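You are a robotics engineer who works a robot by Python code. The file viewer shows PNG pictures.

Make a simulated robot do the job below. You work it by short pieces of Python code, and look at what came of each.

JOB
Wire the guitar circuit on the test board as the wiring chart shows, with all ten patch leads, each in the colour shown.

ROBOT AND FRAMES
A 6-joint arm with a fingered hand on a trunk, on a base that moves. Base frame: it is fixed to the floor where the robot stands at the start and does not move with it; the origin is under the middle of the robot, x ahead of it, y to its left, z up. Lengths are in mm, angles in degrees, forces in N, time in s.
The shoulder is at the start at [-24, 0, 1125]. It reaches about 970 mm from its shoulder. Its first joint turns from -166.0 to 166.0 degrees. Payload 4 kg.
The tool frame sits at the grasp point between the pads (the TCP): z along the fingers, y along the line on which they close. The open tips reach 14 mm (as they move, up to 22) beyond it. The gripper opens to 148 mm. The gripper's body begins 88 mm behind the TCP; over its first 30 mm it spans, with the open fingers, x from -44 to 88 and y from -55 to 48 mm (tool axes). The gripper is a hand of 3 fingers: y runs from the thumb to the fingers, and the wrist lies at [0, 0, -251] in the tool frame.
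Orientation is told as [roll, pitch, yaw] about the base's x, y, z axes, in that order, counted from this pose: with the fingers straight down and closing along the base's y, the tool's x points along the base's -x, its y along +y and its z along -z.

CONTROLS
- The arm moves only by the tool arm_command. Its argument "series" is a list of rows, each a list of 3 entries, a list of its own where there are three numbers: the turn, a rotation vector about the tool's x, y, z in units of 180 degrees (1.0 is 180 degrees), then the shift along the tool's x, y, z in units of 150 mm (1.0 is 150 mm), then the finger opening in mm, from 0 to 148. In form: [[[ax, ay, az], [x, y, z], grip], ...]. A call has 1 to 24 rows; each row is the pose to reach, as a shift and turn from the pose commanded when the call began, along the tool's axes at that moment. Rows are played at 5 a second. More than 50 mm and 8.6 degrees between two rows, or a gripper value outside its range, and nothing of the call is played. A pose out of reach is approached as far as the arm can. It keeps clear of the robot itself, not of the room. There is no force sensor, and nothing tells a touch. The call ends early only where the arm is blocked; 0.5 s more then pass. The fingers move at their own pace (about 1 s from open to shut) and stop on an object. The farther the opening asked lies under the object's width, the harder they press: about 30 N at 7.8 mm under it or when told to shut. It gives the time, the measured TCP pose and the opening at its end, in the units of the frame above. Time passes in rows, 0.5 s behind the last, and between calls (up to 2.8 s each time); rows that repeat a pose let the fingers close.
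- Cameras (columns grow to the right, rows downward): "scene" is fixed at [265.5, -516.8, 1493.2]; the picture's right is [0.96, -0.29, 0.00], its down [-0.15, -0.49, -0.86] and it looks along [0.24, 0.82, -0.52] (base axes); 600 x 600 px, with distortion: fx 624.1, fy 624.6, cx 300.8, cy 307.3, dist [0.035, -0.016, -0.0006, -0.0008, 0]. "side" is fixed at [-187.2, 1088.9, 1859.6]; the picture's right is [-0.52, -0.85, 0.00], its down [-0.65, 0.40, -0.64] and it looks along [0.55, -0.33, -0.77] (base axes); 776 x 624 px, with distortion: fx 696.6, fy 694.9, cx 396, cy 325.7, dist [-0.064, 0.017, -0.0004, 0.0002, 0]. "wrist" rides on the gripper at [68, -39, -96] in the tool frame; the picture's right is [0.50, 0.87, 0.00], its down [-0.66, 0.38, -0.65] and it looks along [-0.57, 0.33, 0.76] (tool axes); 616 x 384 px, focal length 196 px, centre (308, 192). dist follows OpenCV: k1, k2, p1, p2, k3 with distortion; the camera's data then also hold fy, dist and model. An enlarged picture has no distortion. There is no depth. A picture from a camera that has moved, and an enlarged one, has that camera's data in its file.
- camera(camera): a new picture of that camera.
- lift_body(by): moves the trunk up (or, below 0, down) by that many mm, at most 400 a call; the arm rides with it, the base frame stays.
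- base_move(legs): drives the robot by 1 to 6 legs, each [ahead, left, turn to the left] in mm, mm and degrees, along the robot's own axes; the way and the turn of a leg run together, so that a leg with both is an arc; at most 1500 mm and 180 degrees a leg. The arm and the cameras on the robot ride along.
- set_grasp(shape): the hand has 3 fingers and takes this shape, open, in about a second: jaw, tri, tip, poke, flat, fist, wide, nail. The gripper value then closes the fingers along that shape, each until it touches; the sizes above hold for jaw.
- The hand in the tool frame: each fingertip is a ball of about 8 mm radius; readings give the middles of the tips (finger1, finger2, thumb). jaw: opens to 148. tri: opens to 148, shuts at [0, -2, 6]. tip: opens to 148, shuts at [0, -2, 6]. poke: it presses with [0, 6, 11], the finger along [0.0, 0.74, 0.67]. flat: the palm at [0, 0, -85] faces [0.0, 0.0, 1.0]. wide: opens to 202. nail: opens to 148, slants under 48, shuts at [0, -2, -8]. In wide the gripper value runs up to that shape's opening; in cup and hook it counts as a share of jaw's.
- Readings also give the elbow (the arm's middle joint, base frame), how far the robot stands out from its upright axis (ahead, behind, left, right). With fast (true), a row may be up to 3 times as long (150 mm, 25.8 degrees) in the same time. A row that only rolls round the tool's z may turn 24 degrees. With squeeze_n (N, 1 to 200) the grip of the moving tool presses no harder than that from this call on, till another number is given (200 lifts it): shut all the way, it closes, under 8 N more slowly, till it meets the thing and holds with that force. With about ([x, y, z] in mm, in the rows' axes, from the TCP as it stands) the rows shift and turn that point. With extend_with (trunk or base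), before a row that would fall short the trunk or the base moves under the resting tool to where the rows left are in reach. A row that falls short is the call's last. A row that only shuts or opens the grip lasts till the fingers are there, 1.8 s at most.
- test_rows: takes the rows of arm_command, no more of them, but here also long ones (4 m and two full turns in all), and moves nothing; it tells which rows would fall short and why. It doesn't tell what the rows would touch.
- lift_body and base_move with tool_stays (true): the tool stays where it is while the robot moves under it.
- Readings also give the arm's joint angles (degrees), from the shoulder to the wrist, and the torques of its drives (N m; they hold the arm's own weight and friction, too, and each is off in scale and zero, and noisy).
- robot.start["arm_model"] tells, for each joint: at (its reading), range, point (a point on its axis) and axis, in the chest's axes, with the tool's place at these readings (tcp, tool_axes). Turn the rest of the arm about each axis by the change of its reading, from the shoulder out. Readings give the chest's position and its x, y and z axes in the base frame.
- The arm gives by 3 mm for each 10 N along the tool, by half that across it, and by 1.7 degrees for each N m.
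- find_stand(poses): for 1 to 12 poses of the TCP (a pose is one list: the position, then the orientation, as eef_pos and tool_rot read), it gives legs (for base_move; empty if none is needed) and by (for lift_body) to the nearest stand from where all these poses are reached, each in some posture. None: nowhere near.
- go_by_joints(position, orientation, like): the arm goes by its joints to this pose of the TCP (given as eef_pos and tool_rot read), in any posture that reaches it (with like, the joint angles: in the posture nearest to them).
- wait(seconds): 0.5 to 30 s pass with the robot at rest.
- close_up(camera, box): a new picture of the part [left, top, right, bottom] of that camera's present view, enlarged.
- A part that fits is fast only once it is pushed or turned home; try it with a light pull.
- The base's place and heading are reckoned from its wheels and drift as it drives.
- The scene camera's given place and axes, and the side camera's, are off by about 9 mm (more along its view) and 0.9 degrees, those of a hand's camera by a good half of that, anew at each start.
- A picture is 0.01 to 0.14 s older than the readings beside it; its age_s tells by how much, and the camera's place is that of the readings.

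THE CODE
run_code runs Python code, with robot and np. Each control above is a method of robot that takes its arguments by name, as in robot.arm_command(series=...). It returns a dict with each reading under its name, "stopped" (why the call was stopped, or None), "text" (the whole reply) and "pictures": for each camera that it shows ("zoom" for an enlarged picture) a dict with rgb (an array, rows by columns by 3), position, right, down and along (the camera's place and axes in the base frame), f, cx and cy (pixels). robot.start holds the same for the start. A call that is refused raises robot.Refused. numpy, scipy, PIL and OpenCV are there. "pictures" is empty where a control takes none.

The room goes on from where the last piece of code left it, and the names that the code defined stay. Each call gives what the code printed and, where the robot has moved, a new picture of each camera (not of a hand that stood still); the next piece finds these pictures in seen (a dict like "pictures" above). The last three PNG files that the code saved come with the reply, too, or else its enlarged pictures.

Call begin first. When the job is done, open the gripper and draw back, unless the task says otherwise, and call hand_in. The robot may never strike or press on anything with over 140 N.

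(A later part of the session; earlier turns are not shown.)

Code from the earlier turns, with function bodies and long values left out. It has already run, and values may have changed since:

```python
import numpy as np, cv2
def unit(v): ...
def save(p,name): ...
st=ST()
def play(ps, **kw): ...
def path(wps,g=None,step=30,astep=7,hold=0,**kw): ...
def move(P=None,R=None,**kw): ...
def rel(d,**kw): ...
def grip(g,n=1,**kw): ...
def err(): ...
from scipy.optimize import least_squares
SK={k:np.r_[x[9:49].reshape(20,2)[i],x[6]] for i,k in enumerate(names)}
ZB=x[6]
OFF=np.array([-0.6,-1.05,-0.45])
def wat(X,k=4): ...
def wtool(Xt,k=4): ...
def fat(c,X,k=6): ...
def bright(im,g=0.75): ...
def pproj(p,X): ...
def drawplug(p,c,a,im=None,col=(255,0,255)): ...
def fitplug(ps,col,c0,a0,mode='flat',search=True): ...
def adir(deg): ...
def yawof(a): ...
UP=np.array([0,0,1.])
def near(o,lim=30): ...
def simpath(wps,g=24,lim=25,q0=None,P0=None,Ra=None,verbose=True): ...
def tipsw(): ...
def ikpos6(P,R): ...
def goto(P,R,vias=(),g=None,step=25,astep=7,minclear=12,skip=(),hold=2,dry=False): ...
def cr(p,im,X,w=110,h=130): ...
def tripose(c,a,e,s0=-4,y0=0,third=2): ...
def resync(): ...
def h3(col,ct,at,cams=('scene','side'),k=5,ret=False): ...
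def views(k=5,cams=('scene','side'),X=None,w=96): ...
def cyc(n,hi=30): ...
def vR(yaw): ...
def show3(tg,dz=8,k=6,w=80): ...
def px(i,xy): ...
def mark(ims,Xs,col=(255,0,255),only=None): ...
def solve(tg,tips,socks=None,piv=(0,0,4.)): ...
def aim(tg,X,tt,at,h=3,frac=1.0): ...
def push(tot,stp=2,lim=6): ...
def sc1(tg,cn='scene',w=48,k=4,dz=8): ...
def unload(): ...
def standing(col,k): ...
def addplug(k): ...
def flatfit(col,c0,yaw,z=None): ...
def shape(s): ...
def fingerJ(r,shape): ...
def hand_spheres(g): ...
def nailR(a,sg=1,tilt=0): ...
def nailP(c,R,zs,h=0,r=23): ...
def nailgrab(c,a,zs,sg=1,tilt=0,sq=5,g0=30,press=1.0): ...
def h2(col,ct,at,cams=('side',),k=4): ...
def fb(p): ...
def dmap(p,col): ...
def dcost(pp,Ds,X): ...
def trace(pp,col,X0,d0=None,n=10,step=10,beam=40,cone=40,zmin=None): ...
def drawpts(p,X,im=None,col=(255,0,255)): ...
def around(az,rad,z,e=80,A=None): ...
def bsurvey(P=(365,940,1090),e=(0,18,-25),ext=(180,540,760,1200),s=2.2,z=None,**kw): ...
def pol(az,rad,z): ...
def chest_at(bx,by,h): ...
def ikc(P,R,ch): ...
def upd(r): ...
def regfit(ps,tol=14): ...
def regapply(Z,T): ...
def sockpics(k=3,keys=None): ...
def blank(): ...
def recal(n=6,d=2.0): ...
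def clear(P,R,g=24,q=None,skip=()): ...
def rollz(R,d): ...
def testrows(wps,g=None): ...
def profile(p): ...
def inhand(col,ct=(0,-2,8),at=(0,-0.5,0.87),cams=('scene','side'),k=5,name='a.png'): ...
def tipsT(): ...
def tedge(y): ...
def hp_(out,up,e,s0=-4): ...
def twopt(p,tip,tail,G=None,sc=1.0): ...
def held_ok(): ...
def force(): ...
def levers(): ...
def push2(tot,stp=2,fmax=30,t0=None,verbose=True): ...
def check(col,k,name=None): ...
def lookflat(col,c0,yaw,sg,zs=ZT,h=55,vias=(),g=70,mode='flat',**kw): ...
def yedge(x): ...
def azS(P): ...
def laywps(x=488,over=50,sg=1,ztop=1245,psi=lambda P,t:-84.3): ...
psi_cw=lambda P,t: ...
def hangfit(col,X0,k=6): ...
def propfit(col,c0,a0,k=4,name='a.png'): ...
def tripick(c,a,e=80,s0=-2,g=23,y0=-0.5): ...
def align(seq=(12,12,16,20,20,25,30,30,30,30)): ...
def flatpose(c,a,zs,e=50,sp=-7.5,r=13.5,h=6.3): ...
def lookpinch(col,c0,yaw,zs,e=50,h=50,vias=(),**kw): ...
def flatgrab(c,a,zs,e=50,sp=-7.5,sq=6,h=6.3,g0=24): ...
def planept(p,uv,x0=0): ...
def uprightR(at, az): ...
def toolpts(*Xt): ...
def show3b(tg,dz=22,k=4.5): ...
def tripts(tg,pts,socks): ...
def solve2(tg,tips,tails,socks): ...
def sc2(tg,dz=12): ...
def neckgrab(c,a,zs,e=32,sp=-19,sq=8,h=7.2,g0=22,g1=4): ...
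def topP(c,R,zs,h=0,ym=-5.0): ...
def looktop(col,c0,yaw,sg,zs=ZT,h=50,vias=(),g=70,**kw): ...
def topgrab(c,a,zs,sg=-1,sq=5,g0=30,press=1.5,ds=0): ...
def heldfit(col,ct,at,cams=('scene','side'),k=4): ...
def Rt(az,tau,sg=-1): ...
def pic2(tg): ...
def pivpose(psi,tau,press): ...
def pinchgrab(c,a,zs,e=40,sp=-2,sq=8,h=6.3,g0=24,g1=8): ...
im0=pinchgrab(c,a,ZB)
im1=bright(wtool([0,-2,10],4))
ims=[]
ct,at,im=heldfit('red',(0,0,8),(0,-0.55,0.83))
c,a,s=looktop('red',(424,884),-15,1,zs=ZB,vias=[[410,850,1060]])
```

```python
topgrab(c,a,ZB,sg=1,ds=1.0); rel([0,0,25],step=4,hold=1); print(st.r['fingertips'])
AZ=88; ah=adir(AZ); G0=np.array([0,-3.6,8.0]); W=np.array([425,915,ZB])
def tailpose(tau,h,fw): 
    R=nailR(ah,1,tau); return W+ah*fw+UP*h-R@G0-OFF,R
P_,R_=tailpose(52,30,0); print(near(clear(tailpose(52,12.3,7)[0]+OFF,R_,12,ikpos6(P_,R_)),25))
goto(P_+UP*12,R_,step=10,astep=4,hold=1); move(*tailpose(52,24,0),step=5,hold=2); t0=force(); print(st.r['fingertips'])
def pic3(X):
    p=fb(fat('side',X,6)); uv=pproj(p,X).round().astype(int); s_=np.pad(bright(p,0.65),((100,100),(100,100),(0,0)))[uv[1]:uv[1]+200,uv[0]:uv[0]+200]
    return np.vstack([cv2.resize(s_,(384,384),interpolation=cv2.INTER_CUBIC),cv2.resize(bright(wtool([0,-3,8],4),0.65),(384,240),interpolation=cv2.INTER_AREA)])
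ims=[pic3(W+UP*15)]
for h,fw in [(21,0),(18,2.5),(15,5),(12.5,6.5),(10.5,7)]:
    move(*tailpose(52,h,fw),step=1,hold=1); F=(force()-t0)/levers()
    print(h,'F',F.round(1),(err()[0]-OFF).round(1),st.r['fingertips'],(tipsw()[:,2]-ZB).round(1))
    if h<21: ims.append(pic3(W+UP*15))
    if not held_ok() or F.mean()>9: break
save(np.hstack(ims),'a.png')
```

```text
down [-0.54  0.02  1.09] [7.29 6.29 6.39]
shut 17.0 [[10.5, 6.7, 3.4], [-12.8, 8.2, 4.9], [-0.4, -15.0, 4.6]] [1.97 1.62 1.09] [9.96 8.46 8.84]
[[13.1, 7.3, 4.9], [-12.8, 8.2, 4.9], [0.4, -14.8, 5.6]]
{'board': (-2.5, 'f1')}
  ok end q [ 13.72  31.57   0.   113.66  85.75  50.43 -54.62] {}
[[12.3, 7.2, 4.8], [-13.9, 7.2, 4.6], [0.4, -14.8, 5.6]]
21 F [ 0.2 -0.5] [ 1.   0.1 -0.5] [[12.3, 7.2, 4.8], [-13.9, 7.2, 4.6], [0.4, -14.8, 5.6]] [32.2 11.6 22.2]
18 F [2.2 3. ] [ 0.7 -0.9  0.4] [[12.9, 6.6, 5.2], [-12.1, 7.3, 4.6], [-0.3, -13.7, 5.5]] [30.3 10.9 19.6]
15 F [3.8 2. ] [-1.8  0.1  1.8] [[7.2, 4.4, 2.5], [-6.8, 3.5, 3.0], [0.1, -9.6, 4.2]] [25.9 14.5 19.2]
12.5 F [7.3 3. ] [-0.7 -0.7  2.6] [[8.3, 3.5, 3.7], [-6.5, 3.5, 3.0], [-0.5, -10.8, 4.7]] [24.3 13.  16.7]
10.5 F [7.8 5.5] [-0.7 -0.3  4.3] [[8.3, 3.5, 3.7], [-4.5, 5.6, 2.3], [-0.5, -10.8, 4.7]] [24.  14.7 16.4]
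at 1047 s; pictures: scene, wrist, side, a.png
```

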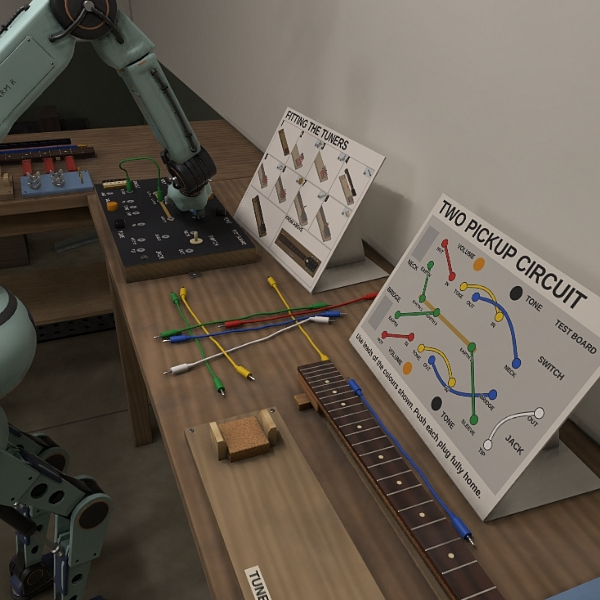

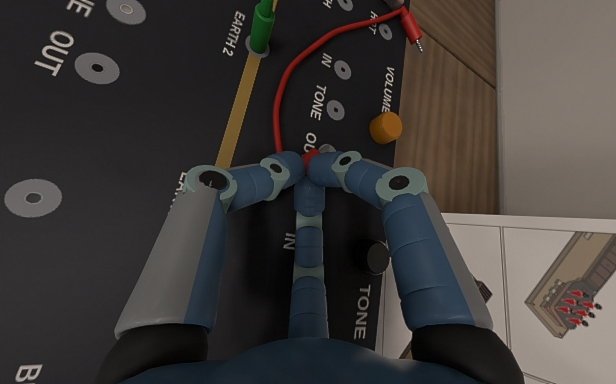

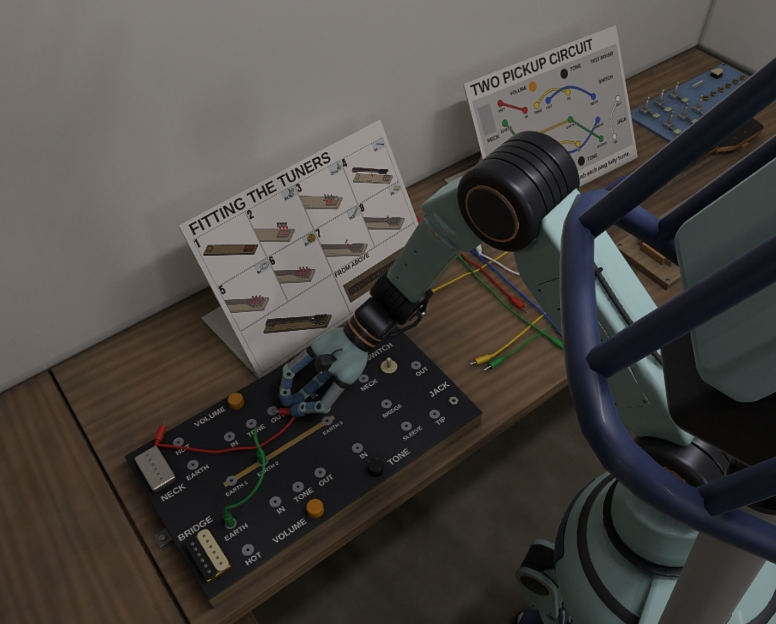

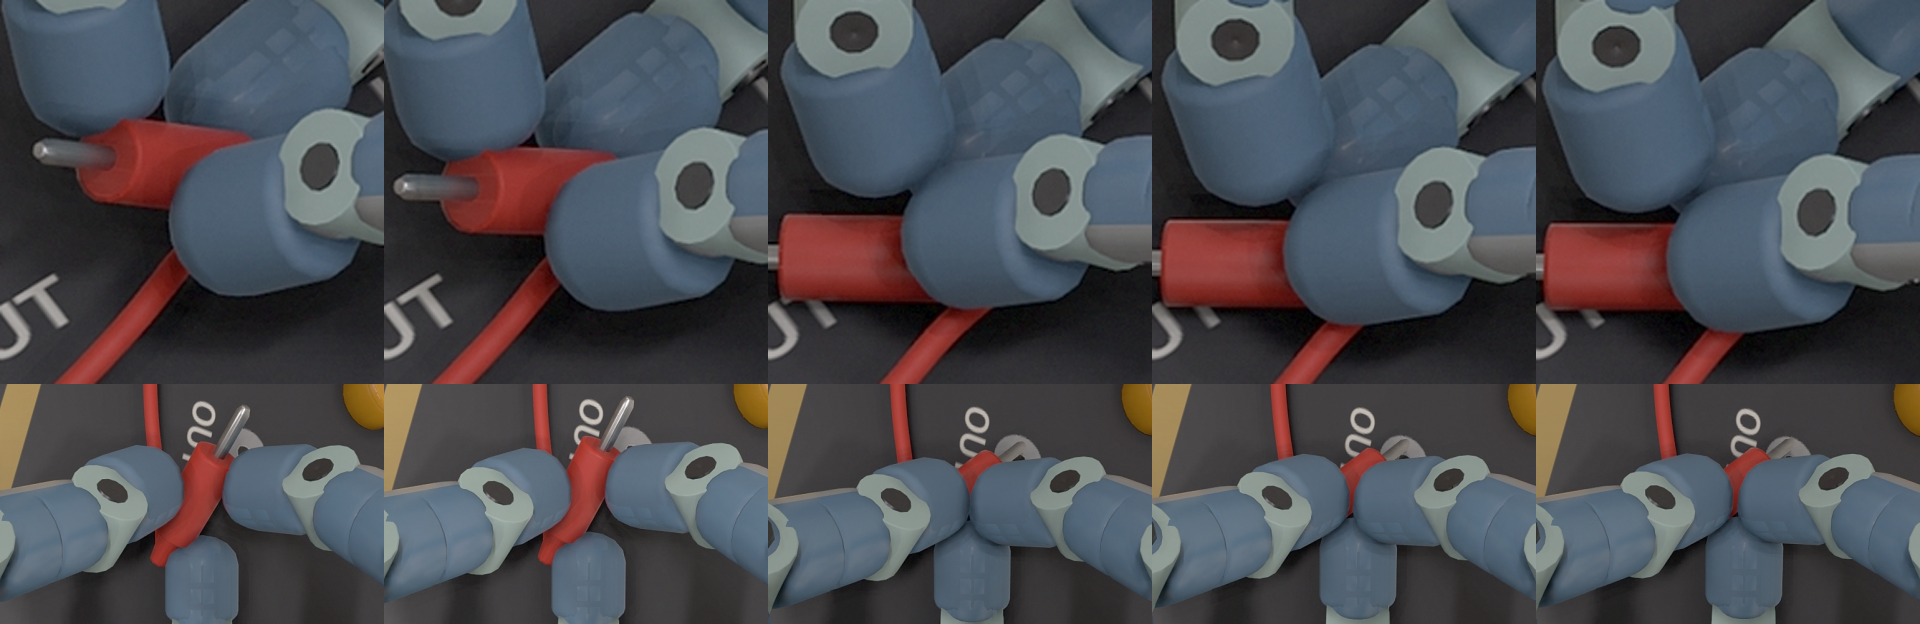

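```python
rel([0,0,8],step=4); grip(30,2); rel([0,-10,40],step=10); rel([0,0,50],step=20)
c,a,s=looktop('red',(425,935),88,1,zs=ZB)
```

```text
ok end q [-8.56 32.    0.   86.93 -1.39 53.58 40.83] {}
plug [429.32 923.07 907.11] yaw 48.4 score 379 {'board': (9.6, 'f1')} q [-8.5 32.   0.  87.  -1.3 53.5 40.8] [ 0.31 -0.16 -0.61]
at 1055 s; pictures: scene, wrist, side, a.png
```

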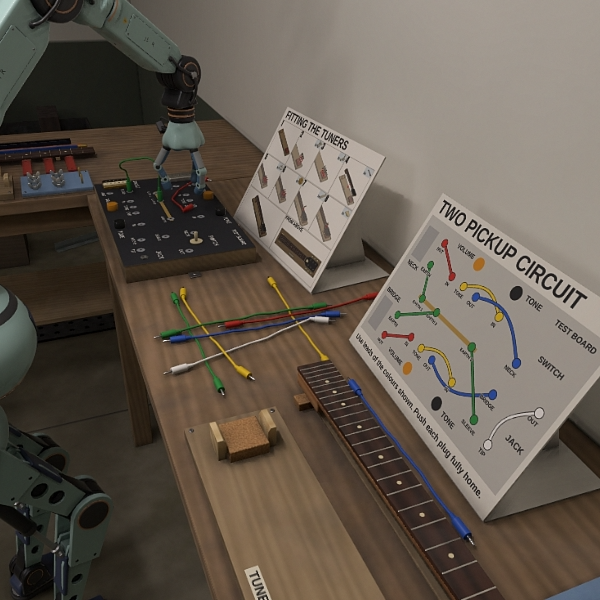

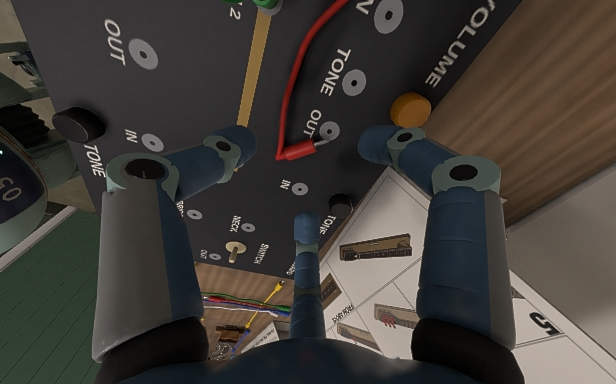

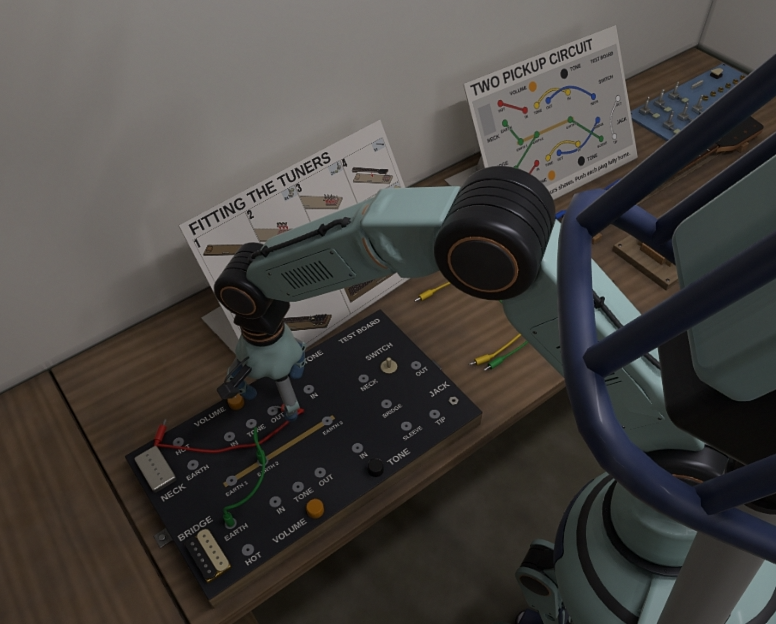

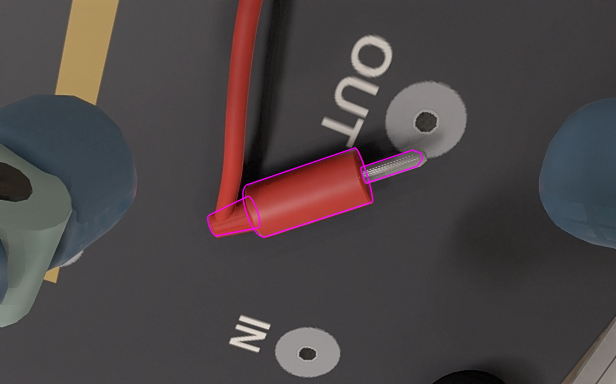

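```python
topgrab(c,a,ZB,sg=1); rel([0,0,15],step=4,hold=1); print(st.r['fingertips'])
def setdown(cn,yaw,sg,zs,over=(0,0,0),h=14):
    Rn=nailR(adir(yaw),sg); cn=np.r_[cn[:2],zs+6.]; P=topP(cn,Rn,zs,0,-3.6)
    wps=[(P+UP*h+np.array(over,float),Rn),(P+UP*6,Rn),(P+UP*0.5,Rn)]; ok,q,w,qs=simpath(wps,30); assert ok
    path(wps[:1],step=8,astep=6,hold=1); path(wps[1:],step=4,hold=1); print(st.r['fingertips']); grip(22,2); grip(32,2); rel([0,0,50],step=12,g=60,hold=2)
    return cn
cn=setdown((440,850),-38,1,ZB,over=(0,-15,0))
p=wat(cn,3); c,a,s=fitplug([p],'red',cn,adir(-38),'flat'); print(c,yawof(a),s); save(drawplug(p,c,a),'a.png')
```

```text
down [-0.17  0.61  1.69] [8.11 8.51 8.25]
shut 14.7 [[11.9, 7.3, 4.3], [-10.6, 7.3, 5.5], [0.2, -15.0, 5.7]] [-0.37  1.41  1.09] [9.02 7.85 7.79]
[[11.9, 7.3, 4.3], [-12.1, 6.9, 4.7], [0.2, -15.0, 5.7]]
  ok end q [ -0.23  31.01   0.    98.7   -0.04  42.69 157.78] {'board': (10.5, 'f0'), 'knobs': (20.9, 'f0')}
[[11.9, 7.3, 4.3], [-12.1, 6.9, 4.7], [0.2, -15.0, 5.7]]
[439.36 853.1  907.11] -38.48899627795303 387.1416402517799
at 1071 s; pictures: scene, wrist, side, a.png
```

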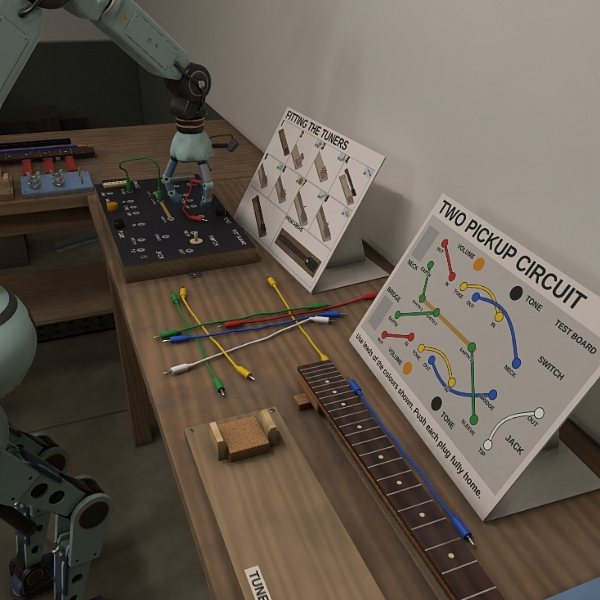

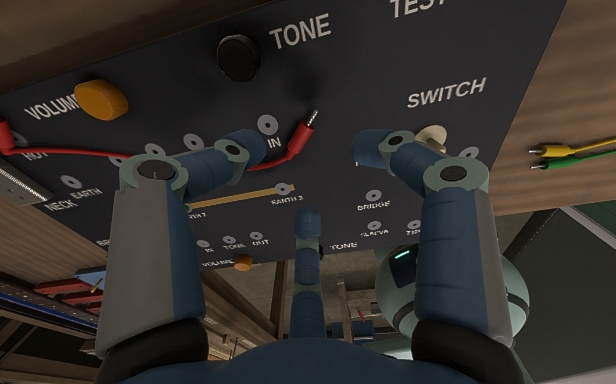

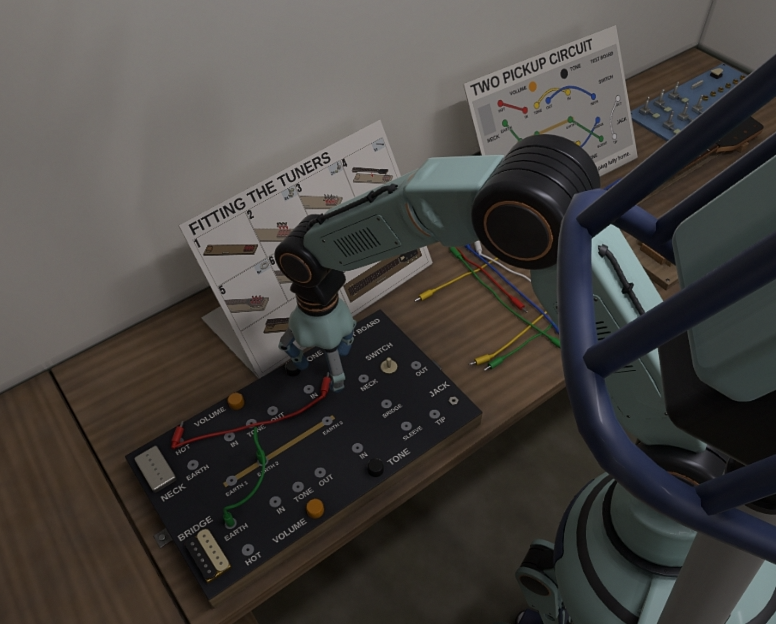

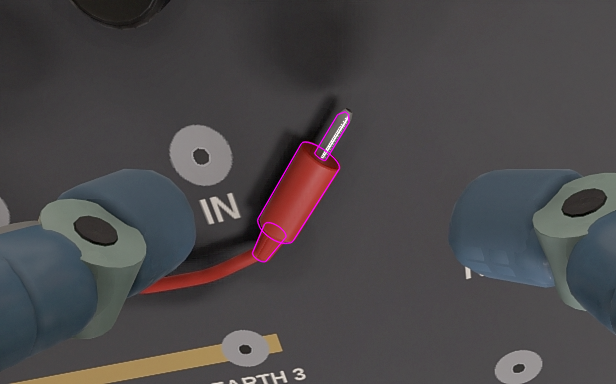

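```python
rel([0,0,50],step=20)
c,a,s=lookpinch('red',c,yawof(a),ZB,e=52)
flatgrab(c,a,ZB,e=52,sp=-8,sq=5.5,h=5.8); im0=bright(wtool([0,-2,8],5))
rel([0,0,20],step=4,hold=2); print(st.r['fingertips']); p=wtool([0,-2,8],5)
save(np.hstack([im0,bright(p)]),'a.png')
```

```text
ok end q [-20.74  27.84   0.   105.77 -54.3   53.37 -52.17] {}
plug [438.62 853.61 907.11] yaw -38.4 score 408 {'board': (1.5, 'f0')} q [-20.6  27.9   0.  105.8 -54.2  53.1 -52.6]
down [0.4  0.97 0.8 ] tips z [ 8.74  7.99 25.12]
shut [[12.0, 4.9, 3.9], [-12.1, 4.7, 4.1], [0.1, -11.9, 3.9]] [-0.19  1.87 -0.4 ] tips z [ 7.84  7.72 18.1 ]
[[12.0, 4.9, 3.9], [-12.1, 4.7, 4.1], [-0.9, -11.3, 4.3]]
at 1092 s; pictures: scene, wrist, side, a.png
```

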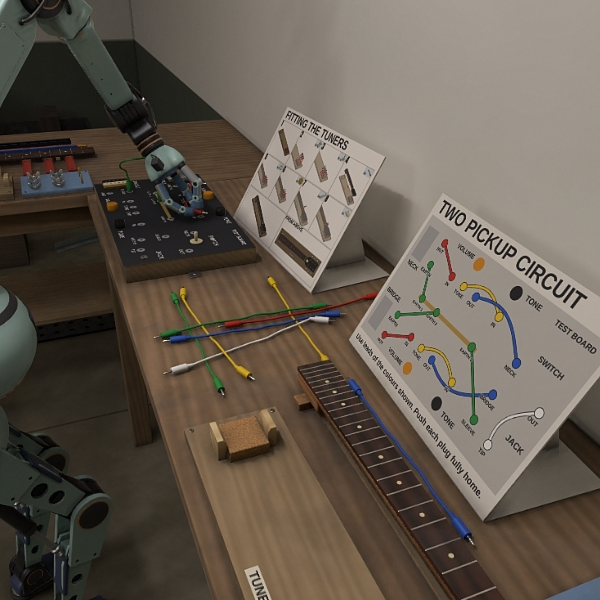

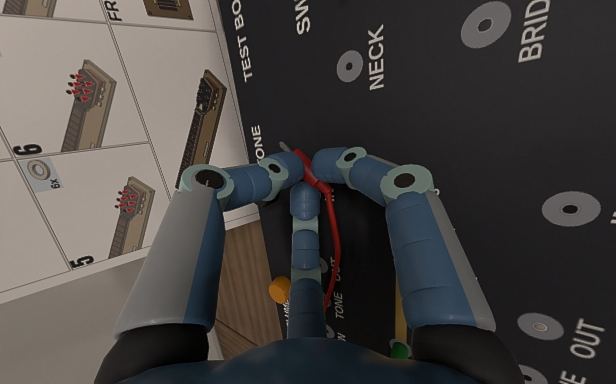

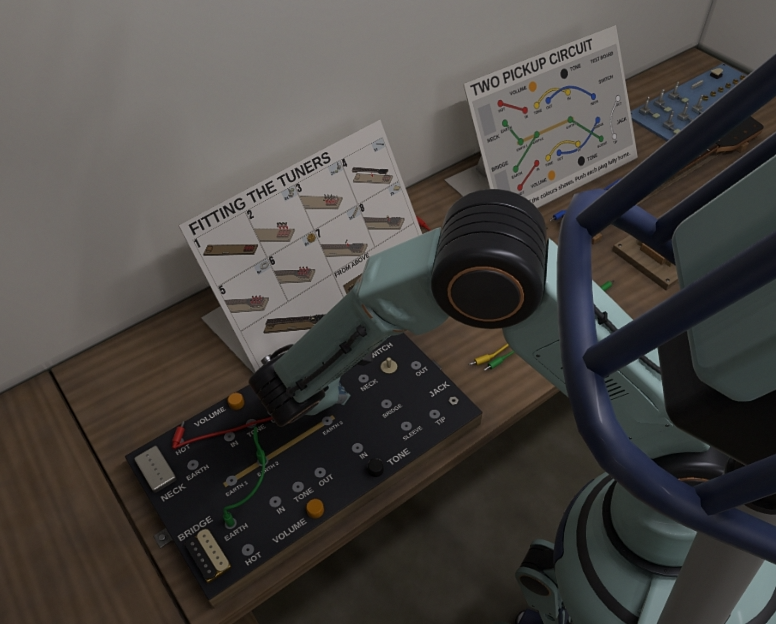

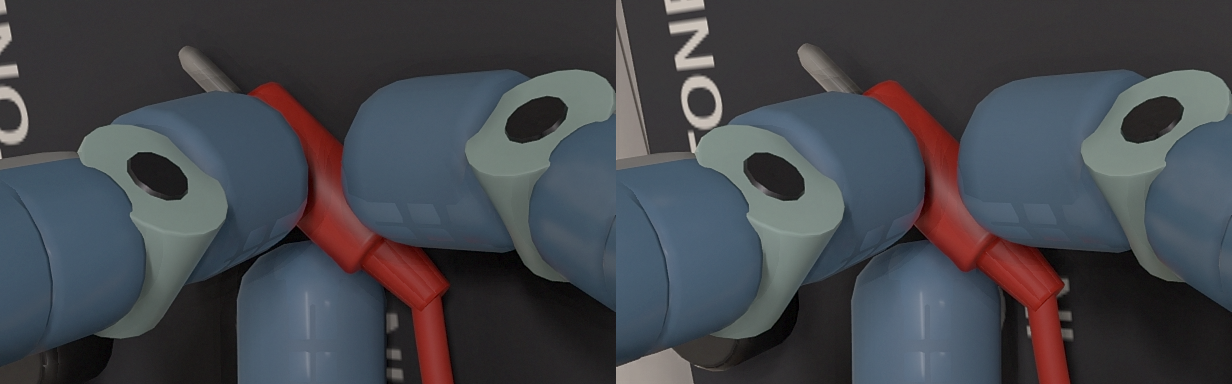

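```python
def lineT(p,tip,tail,L=49.5):
    # plug ends in tool axes from one wrist picture: both ends share x, length known
    f=lambda x:np.linalg.norm(planept(p,tip,x)-planept(p,tail,x))-L
    x=least_squares(lambda x:[f(x[0])/0.7,(x[0]-tipsT()[:2,0].mean())/0.6],[0.]).x[0]
    A,B=planept(p,tip,x),planept(p,tail,x); at=unit(A-B); print('tip',A,'tail',B,'len %.1f'%np.linalg.norm(A-B),'gamma %.1f'%np.degrees(np.arccos(at[2]))); return A,B,at
tipT,tailT,at=lineT(p,(187,49),(432,296))
tg=SK['nIN']
def hover(tg,az,tipT,at,h=8,back=60,up=60,vias=(),**kw):
    Rv=uprightR(at,az); Pv=tg+[0,0,h]-Rv@tipT; q=ikpos6(Pv,Rv); print('hover q',q.round(),near(clear(Pv-UP*(h+5),Rv,10,q),25))
    goto(Pv+adir(az)*back+UP*up,Rv,step=10,astep=4,hold=1,vias=vias,**kw); print(st.r['fingertips'])
    move(Pv+[0,0,25]-OFF,step=8); move(Pv-OFF,step=6,hold=2); print(st.r['fingertips'],err()[0]-OFF)
    ims=show3b(tg,dz=22); save(np.hstack(mark(ims,[tg]+toolpts(tipT,tipT-at*49.5))),'a.png')
rel([0,0,40],step=10); hover(tg,-80,tipT,at)
```

```text
tip [ -0.27 -21.5   29.36] tail [-0.27 16.85 -1.32] len 49.1 gamma 51.3
hover q [   4.   40.    0.   95.   74.   52. -131.] {'board': (8.8, 'f2'), 'knobs': (23.9, 'f2')}
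  ok end q [  10.08   32.31    0.     97.57   68.07   57.73 -127.5 ] {}
[[11.0, 5.0, 4.1], [-11.0, 5.0, 3.6], [0.2, -10.5, 3.4]]
[[11.0, 5.0, 4.1], [-11.0, 5.0, 3.6], [0.2, -10.5, 3.4]] [ 0.55  0.3  -0.54]
at 1106 s; pictures: scene, wrist, side, a.png
```

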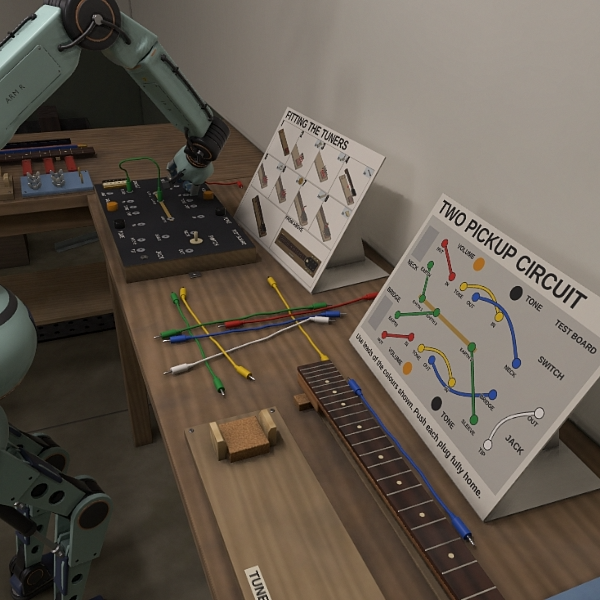

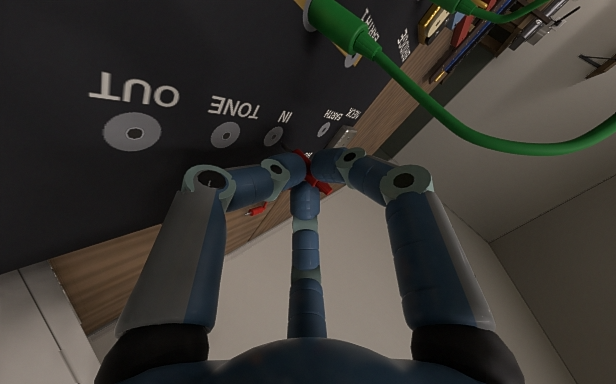

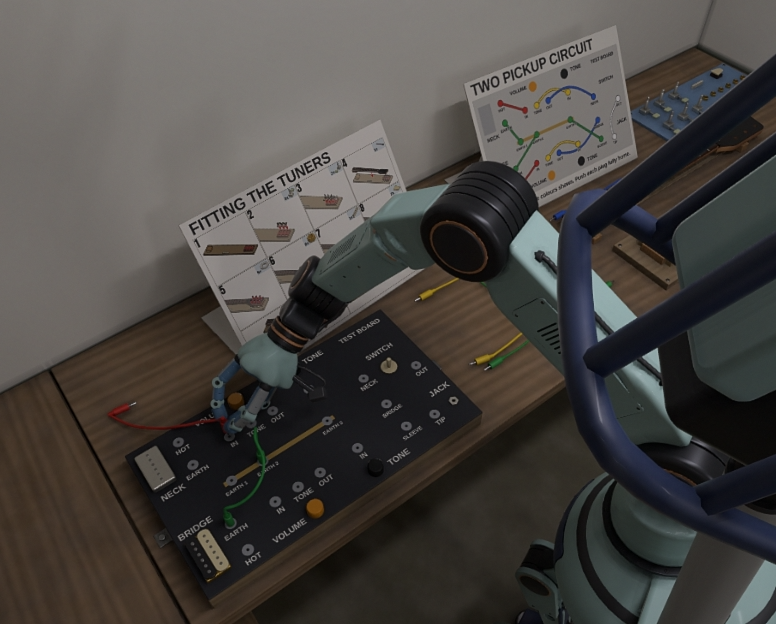

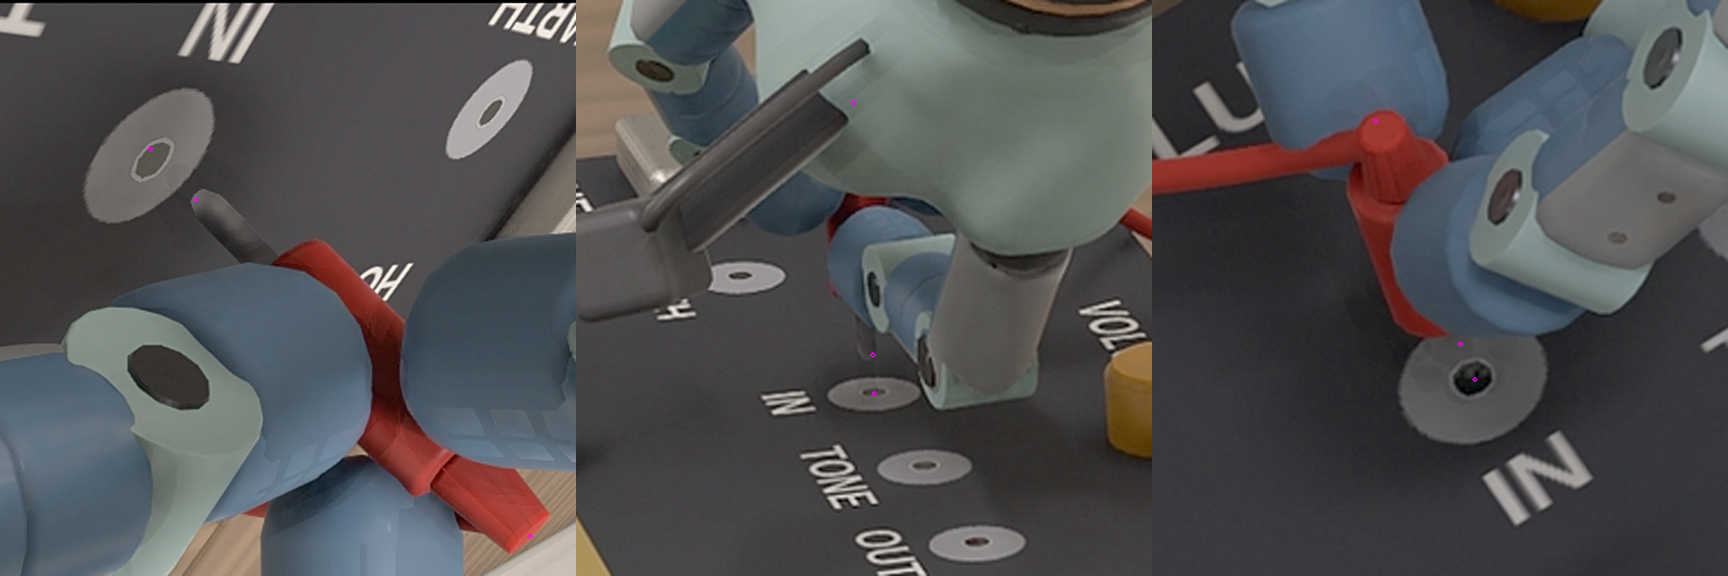

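```python
X,tt,at=solve2(tg,[(198,196),(866,357),None],[(530,531),None,(1383,132)],[(152,160),(874,393),(1472,378)])
aim(tg,X,tt,at,2.0); t0=force(); i0=sc2(tg)
lg=push2(4,1,4,t0); i1=sc2(tg)
lg=push2(3,1,3.2,t0); i2=sc2(tg); save(np.vstack([np.hstack([i0,i1]),np.hstack([i2,i2*0])]),'a.png')
```

```text
tip-tg [-1.22 -1.28  7.65] [0.14 0.14] tail-tg [-1.   -0.26 56.  ] [0.05 0.05] len 48.4 axis [-0.   -0.02 -1.  ] tool [  1.5  -22.21  28.57] [ 0.01 -0.79  0.61]
-1 z 935.7 [-0.4  0.7 -1.7] F [ 1. -2.] r [12.1 12.1 10.5] y [  5.    5.  -10.5] z [4.1 3.6 3.4]
-2 z 935.8 [-0.4  0.7 -0.6] F [ 0. -1.] r [12.1 12.1 10.5] y [  5.    5.  -10.5] z [4.1 3.6 3.4]
-3 z 934.6 [-0.6  0.6 -0.8] F [ 1. -1.] r [12.1 12.1 10.5] y [  5.    5.  -10.5] z [4.1 3.6 3.4]
-4 z 933.7 [-0.7  0.3 -0.7] F [2. 1.] r [12.1 12.1 10.5] y [  5.    5.  -10.5] z [4.1 3.6 3.4]
-1 z 933.2 [-0.7 -0.  -0.2] F [2. 1.] r [12.1 12.1 10.5] y [  5.    5.  -10.5] z [4.1 3.6 3.4]
-2 z 932.4 [-1.9 -0.6 -0. ] F [2. 3.] r [12.1 12.1 10.5] y [  5.    5.  -10.5] z [4.1 3.6 3.4]
-3 z 931.4 [ 1.2 -0.9 -0. ] F [3. 3.] r [12.1 12.1 10.5] y [  5.    5.  -10.5] z [4.1 3.6 3.4]
at 1111 s; pictures: scene, wrist, side, a.png
```

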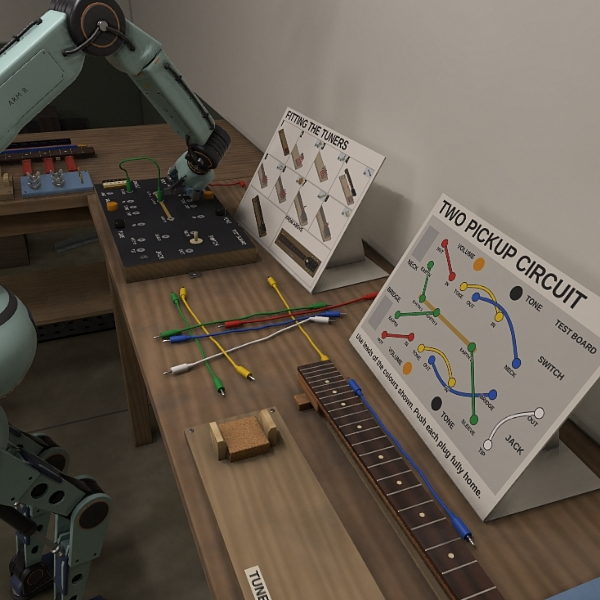

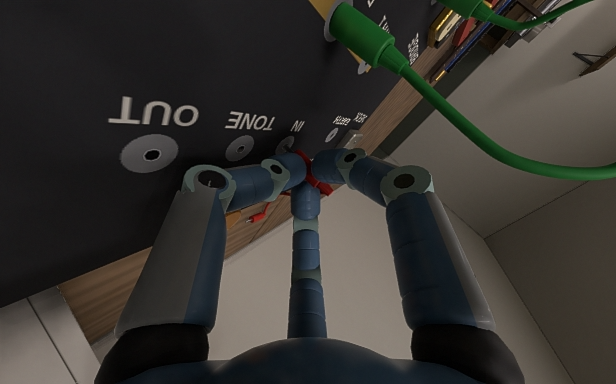

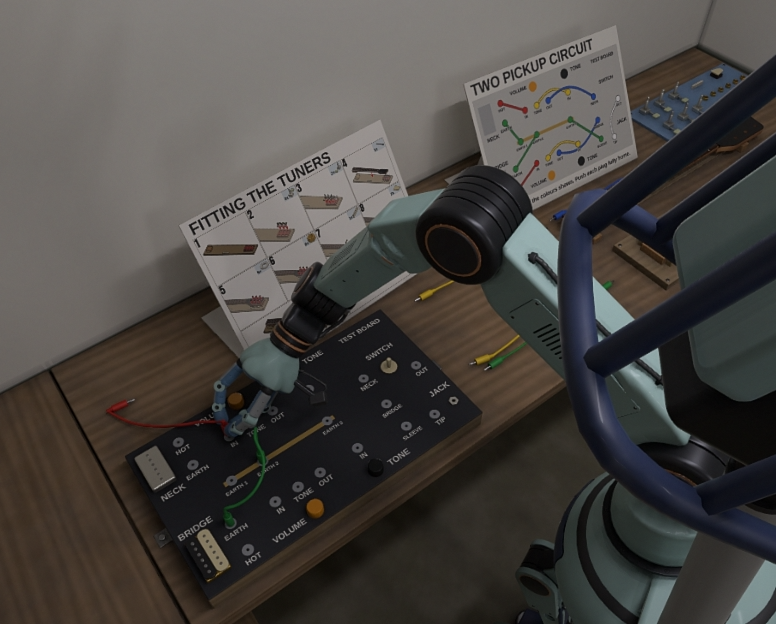

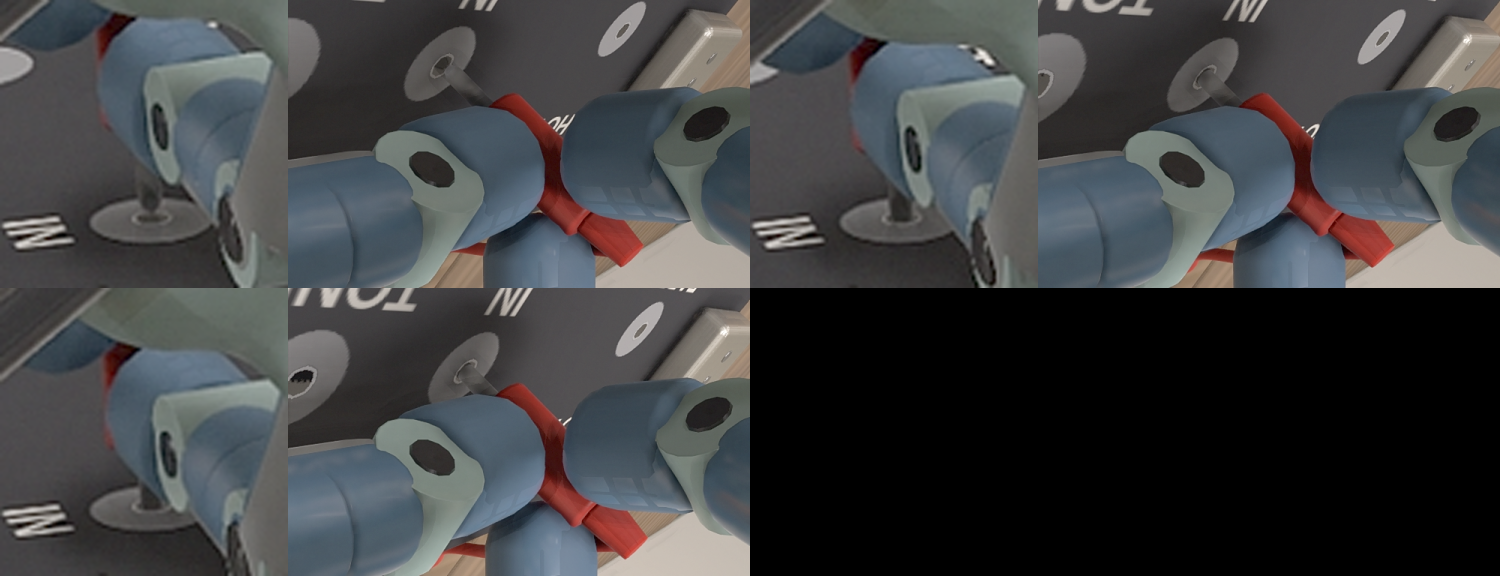

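```python
def push3(tot,fmax,t0,tol=1.3,stp=1):
    L=levers(); T0=tipsT(); z0=st.Pc[2]
    for i in range(int(round(tot/stp))):
        rel([0,0,-stp],step=1,hold=1); F=((force()-t0)/L).mean(); T=tipsT(); dv=np.abs(T-T0).max()
        print('%.0f z %.1f F %.1f dtips %.1f'%(st.Pc[2]-z0,st.P[2],F,dv),end=' | ')
        if F>fmax or dv>tol: break
    print(); return F,dv
push3(6,7,t0,1.6); i0=sc2(tg); print(st.r['fingertips'])
save(i0,'a.png')
```

```text
-1 z 930.7 F 4.0 dtips 0.0 | -2 z 930.2 F 4.5 dtips 0.0 | -3 z 927.4 F 2.0 dtips 1.1 | -4 z 927.2 F 3.0 dtips 1.1 | -5 z 927.4 F 2.8 dtips 1.1 | -6 z 926.1 F 3.2 dtips 1.1 | 
[[10.5, 5.8, 4.9], [-10.4, 5.2, 4.7], [-0.2, -9.5, 2.6]]
at 1115 s; pictures: scene, wrist, side, a.png
```

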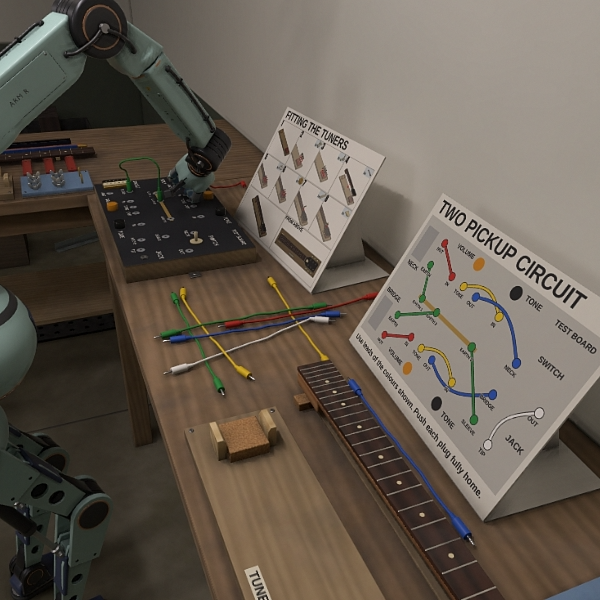

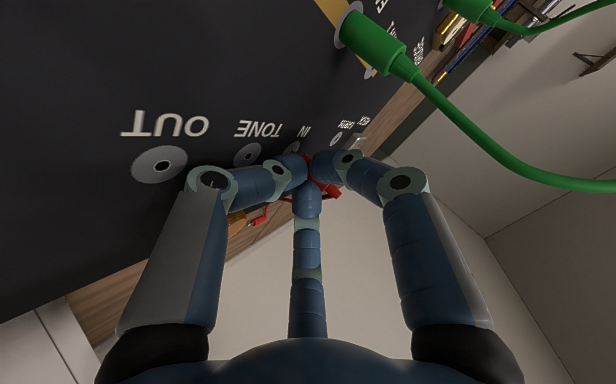

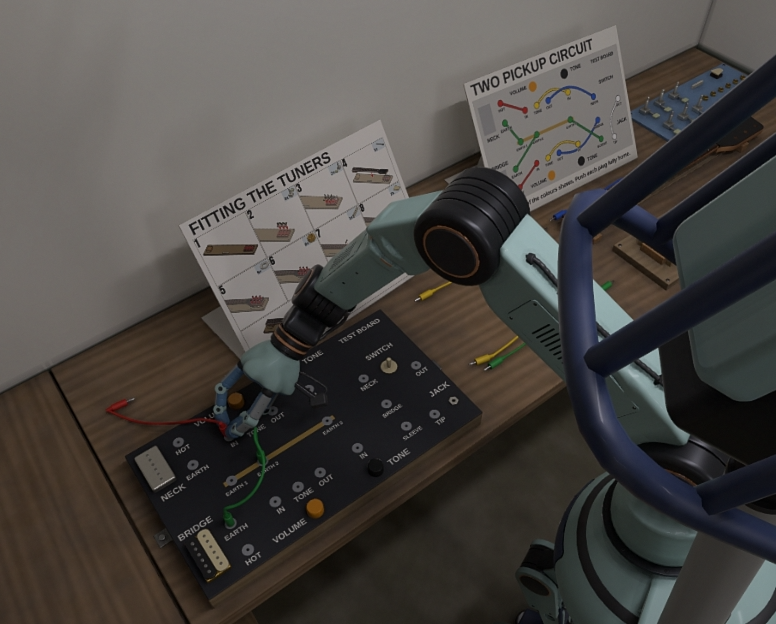

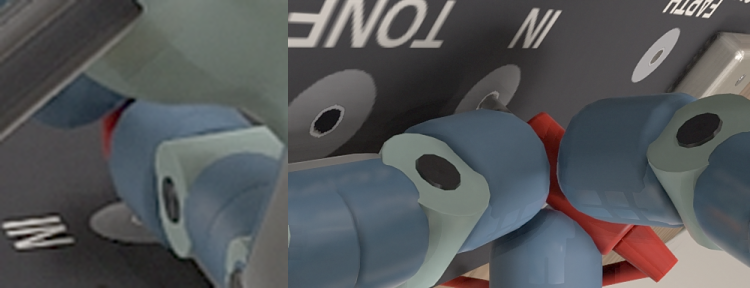

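```python
def letgo():
    P0,R=st.Pc.copy(),st.Rc
    play([(P0+UP*0.5,R,15),(P0+UP*1.5,R,17),(P0+UP*4,R,22),(P0+UP*8,R,28),(P0+UP*10,R,30),(P0+UP*10,R,30)]); print('open',st.r['fingertips'],err()[0]-OFF)
    move(st.Pc-R[:,2]*25+UP*10,step=6); move(st.Pc-R[:,2]*15+UP*25,step=12,hold=1)
letgo(); ims=check('red','nIN'); save(np.hstack(ims),'a.png')
```

```text
open [[19.7, 11.1, 5.7], [-19.2, 11.4, 5.8], [0.7, -23.2, 6.0]] [ 0.49 -0.04 -0.53]
nIN centre [-0.35  2.03 23.48] axis [-0.01 -0.06 -1.  ] score 385
at 1121 s; pictures: scene, wrist, side, a.png
```

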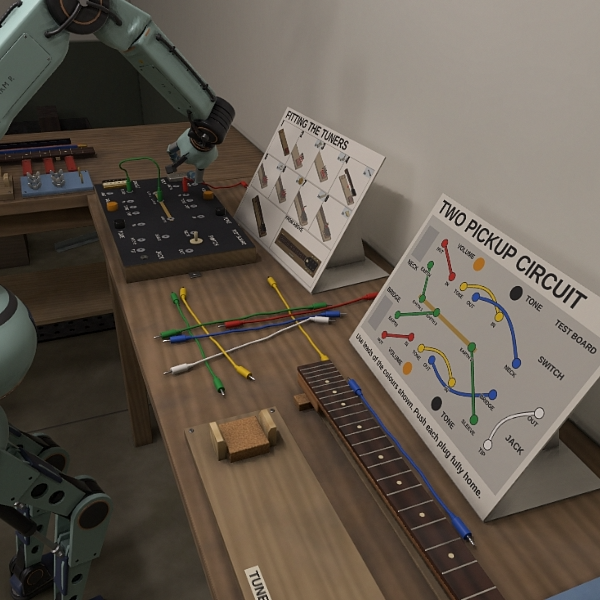

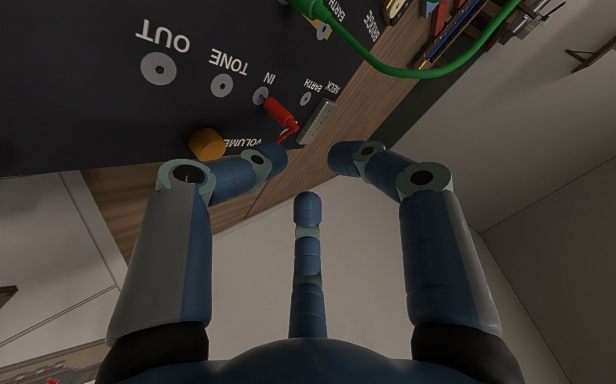

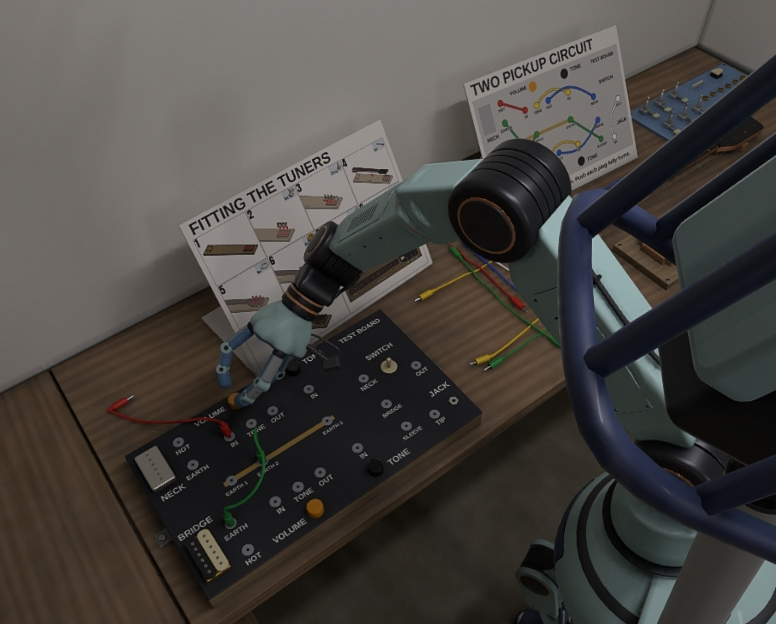

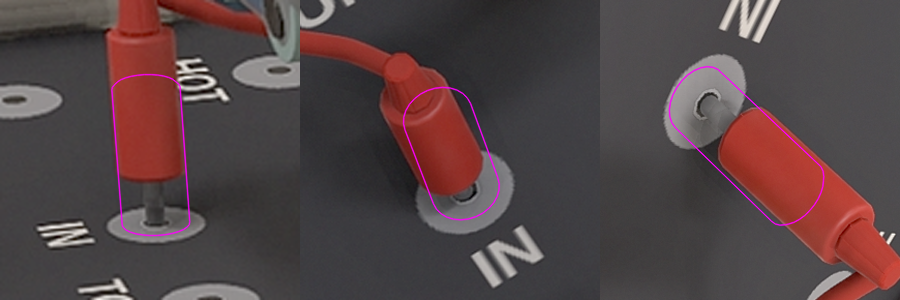

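```python
def seat(col,k,yaw,cz,g0=30,vias=(),fmax=19,sq=15,**kw):
    tg=SK[k]; R=vR(yaw); sh=tg[2]+cz+13; Pn=np.r_[tg[:2],sh+6.5+5.5]-OFF
    print('clear',near(clear(np.r_[tg[:2],ZB+26+11],R,g0),20))
    goto(Pn+UP*45,R,g=g0,vias=vias,hold=1,**kw); move(Pn,step=8,hold=2); t0=force(); print('err',(err()[0]-OFF).round(1))
    im0=bright(wtool([0,0,14],5),0.65)
    grip(16,1,squeeze_n=sq); grip(0,5,squeeze_n=sq); print('shut',st.r['fingertips'])
    L=levers(); z0=st.Pc[2]; zh=ZB+26+12
    for i in range(16):
        rel([0,0,-2],step=1,hold=1); F=((force()-t0)/L).mean(); print('%.1f:%.0f'%(st.P[2]-zh,F),end=' ')
        if (F>fmax and st.P[2]-zh<2.5) or F>fmax+8 or st.P[2]-zh<-5: break
    print(st.r['fingertips']); im1=sc1(tg,dz=16,w=64,k=3)
    rel([0,0,min(F,25)*0.3],step=2,hold=1); grip(34,4); print('open',st.r['fingertips'],(err()[0]-OFF).round(1))
    assert np.linalg.norm(tipsT()[:,:2],axis=1).min()>19
    rel([0,0,45],step=10,hold=1)
    ims=check(col,k); save(np.hstack([cv2.resize(im0,(481,300)),cv2.resize(im1,(300,300))]+ims),'a.png')
seat('red','nIN',-55,23.5)
```

```text
clear {}
  ok end q [-15.08  40.2    0.    66.28  -2.15  66.19  10.34] {}
err [-0.6  0.7  0.8]
shut [[6.7, 3.6, 2.4], [-6.3, 3.8, 1.8], [0.5, -9.8, 2.4]]
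10.0:4 6.9:4 6.4:6 5.5:8 3.4:11 3.0:13 0.9:9 0.5:12 -0.4:17 -0.7:19 -1.1:22 [[6.7, 3.6, 2.4], [-6.3, 3.8, 1.8], [0.5, -9.8, 2.4]]
open [[21.5, 13.1, 5.4], [-21.4, 12.7, 5.9], [-0.8, -24.9, 6.5]] [ 0.2  0.2 -1.4]
nIN centre [ 0.15  0.4  13.33] axis [ 0.   -0.01 -1.  ] score 296
at 1143 s; pictures: scene, wrist, side, a.png
```

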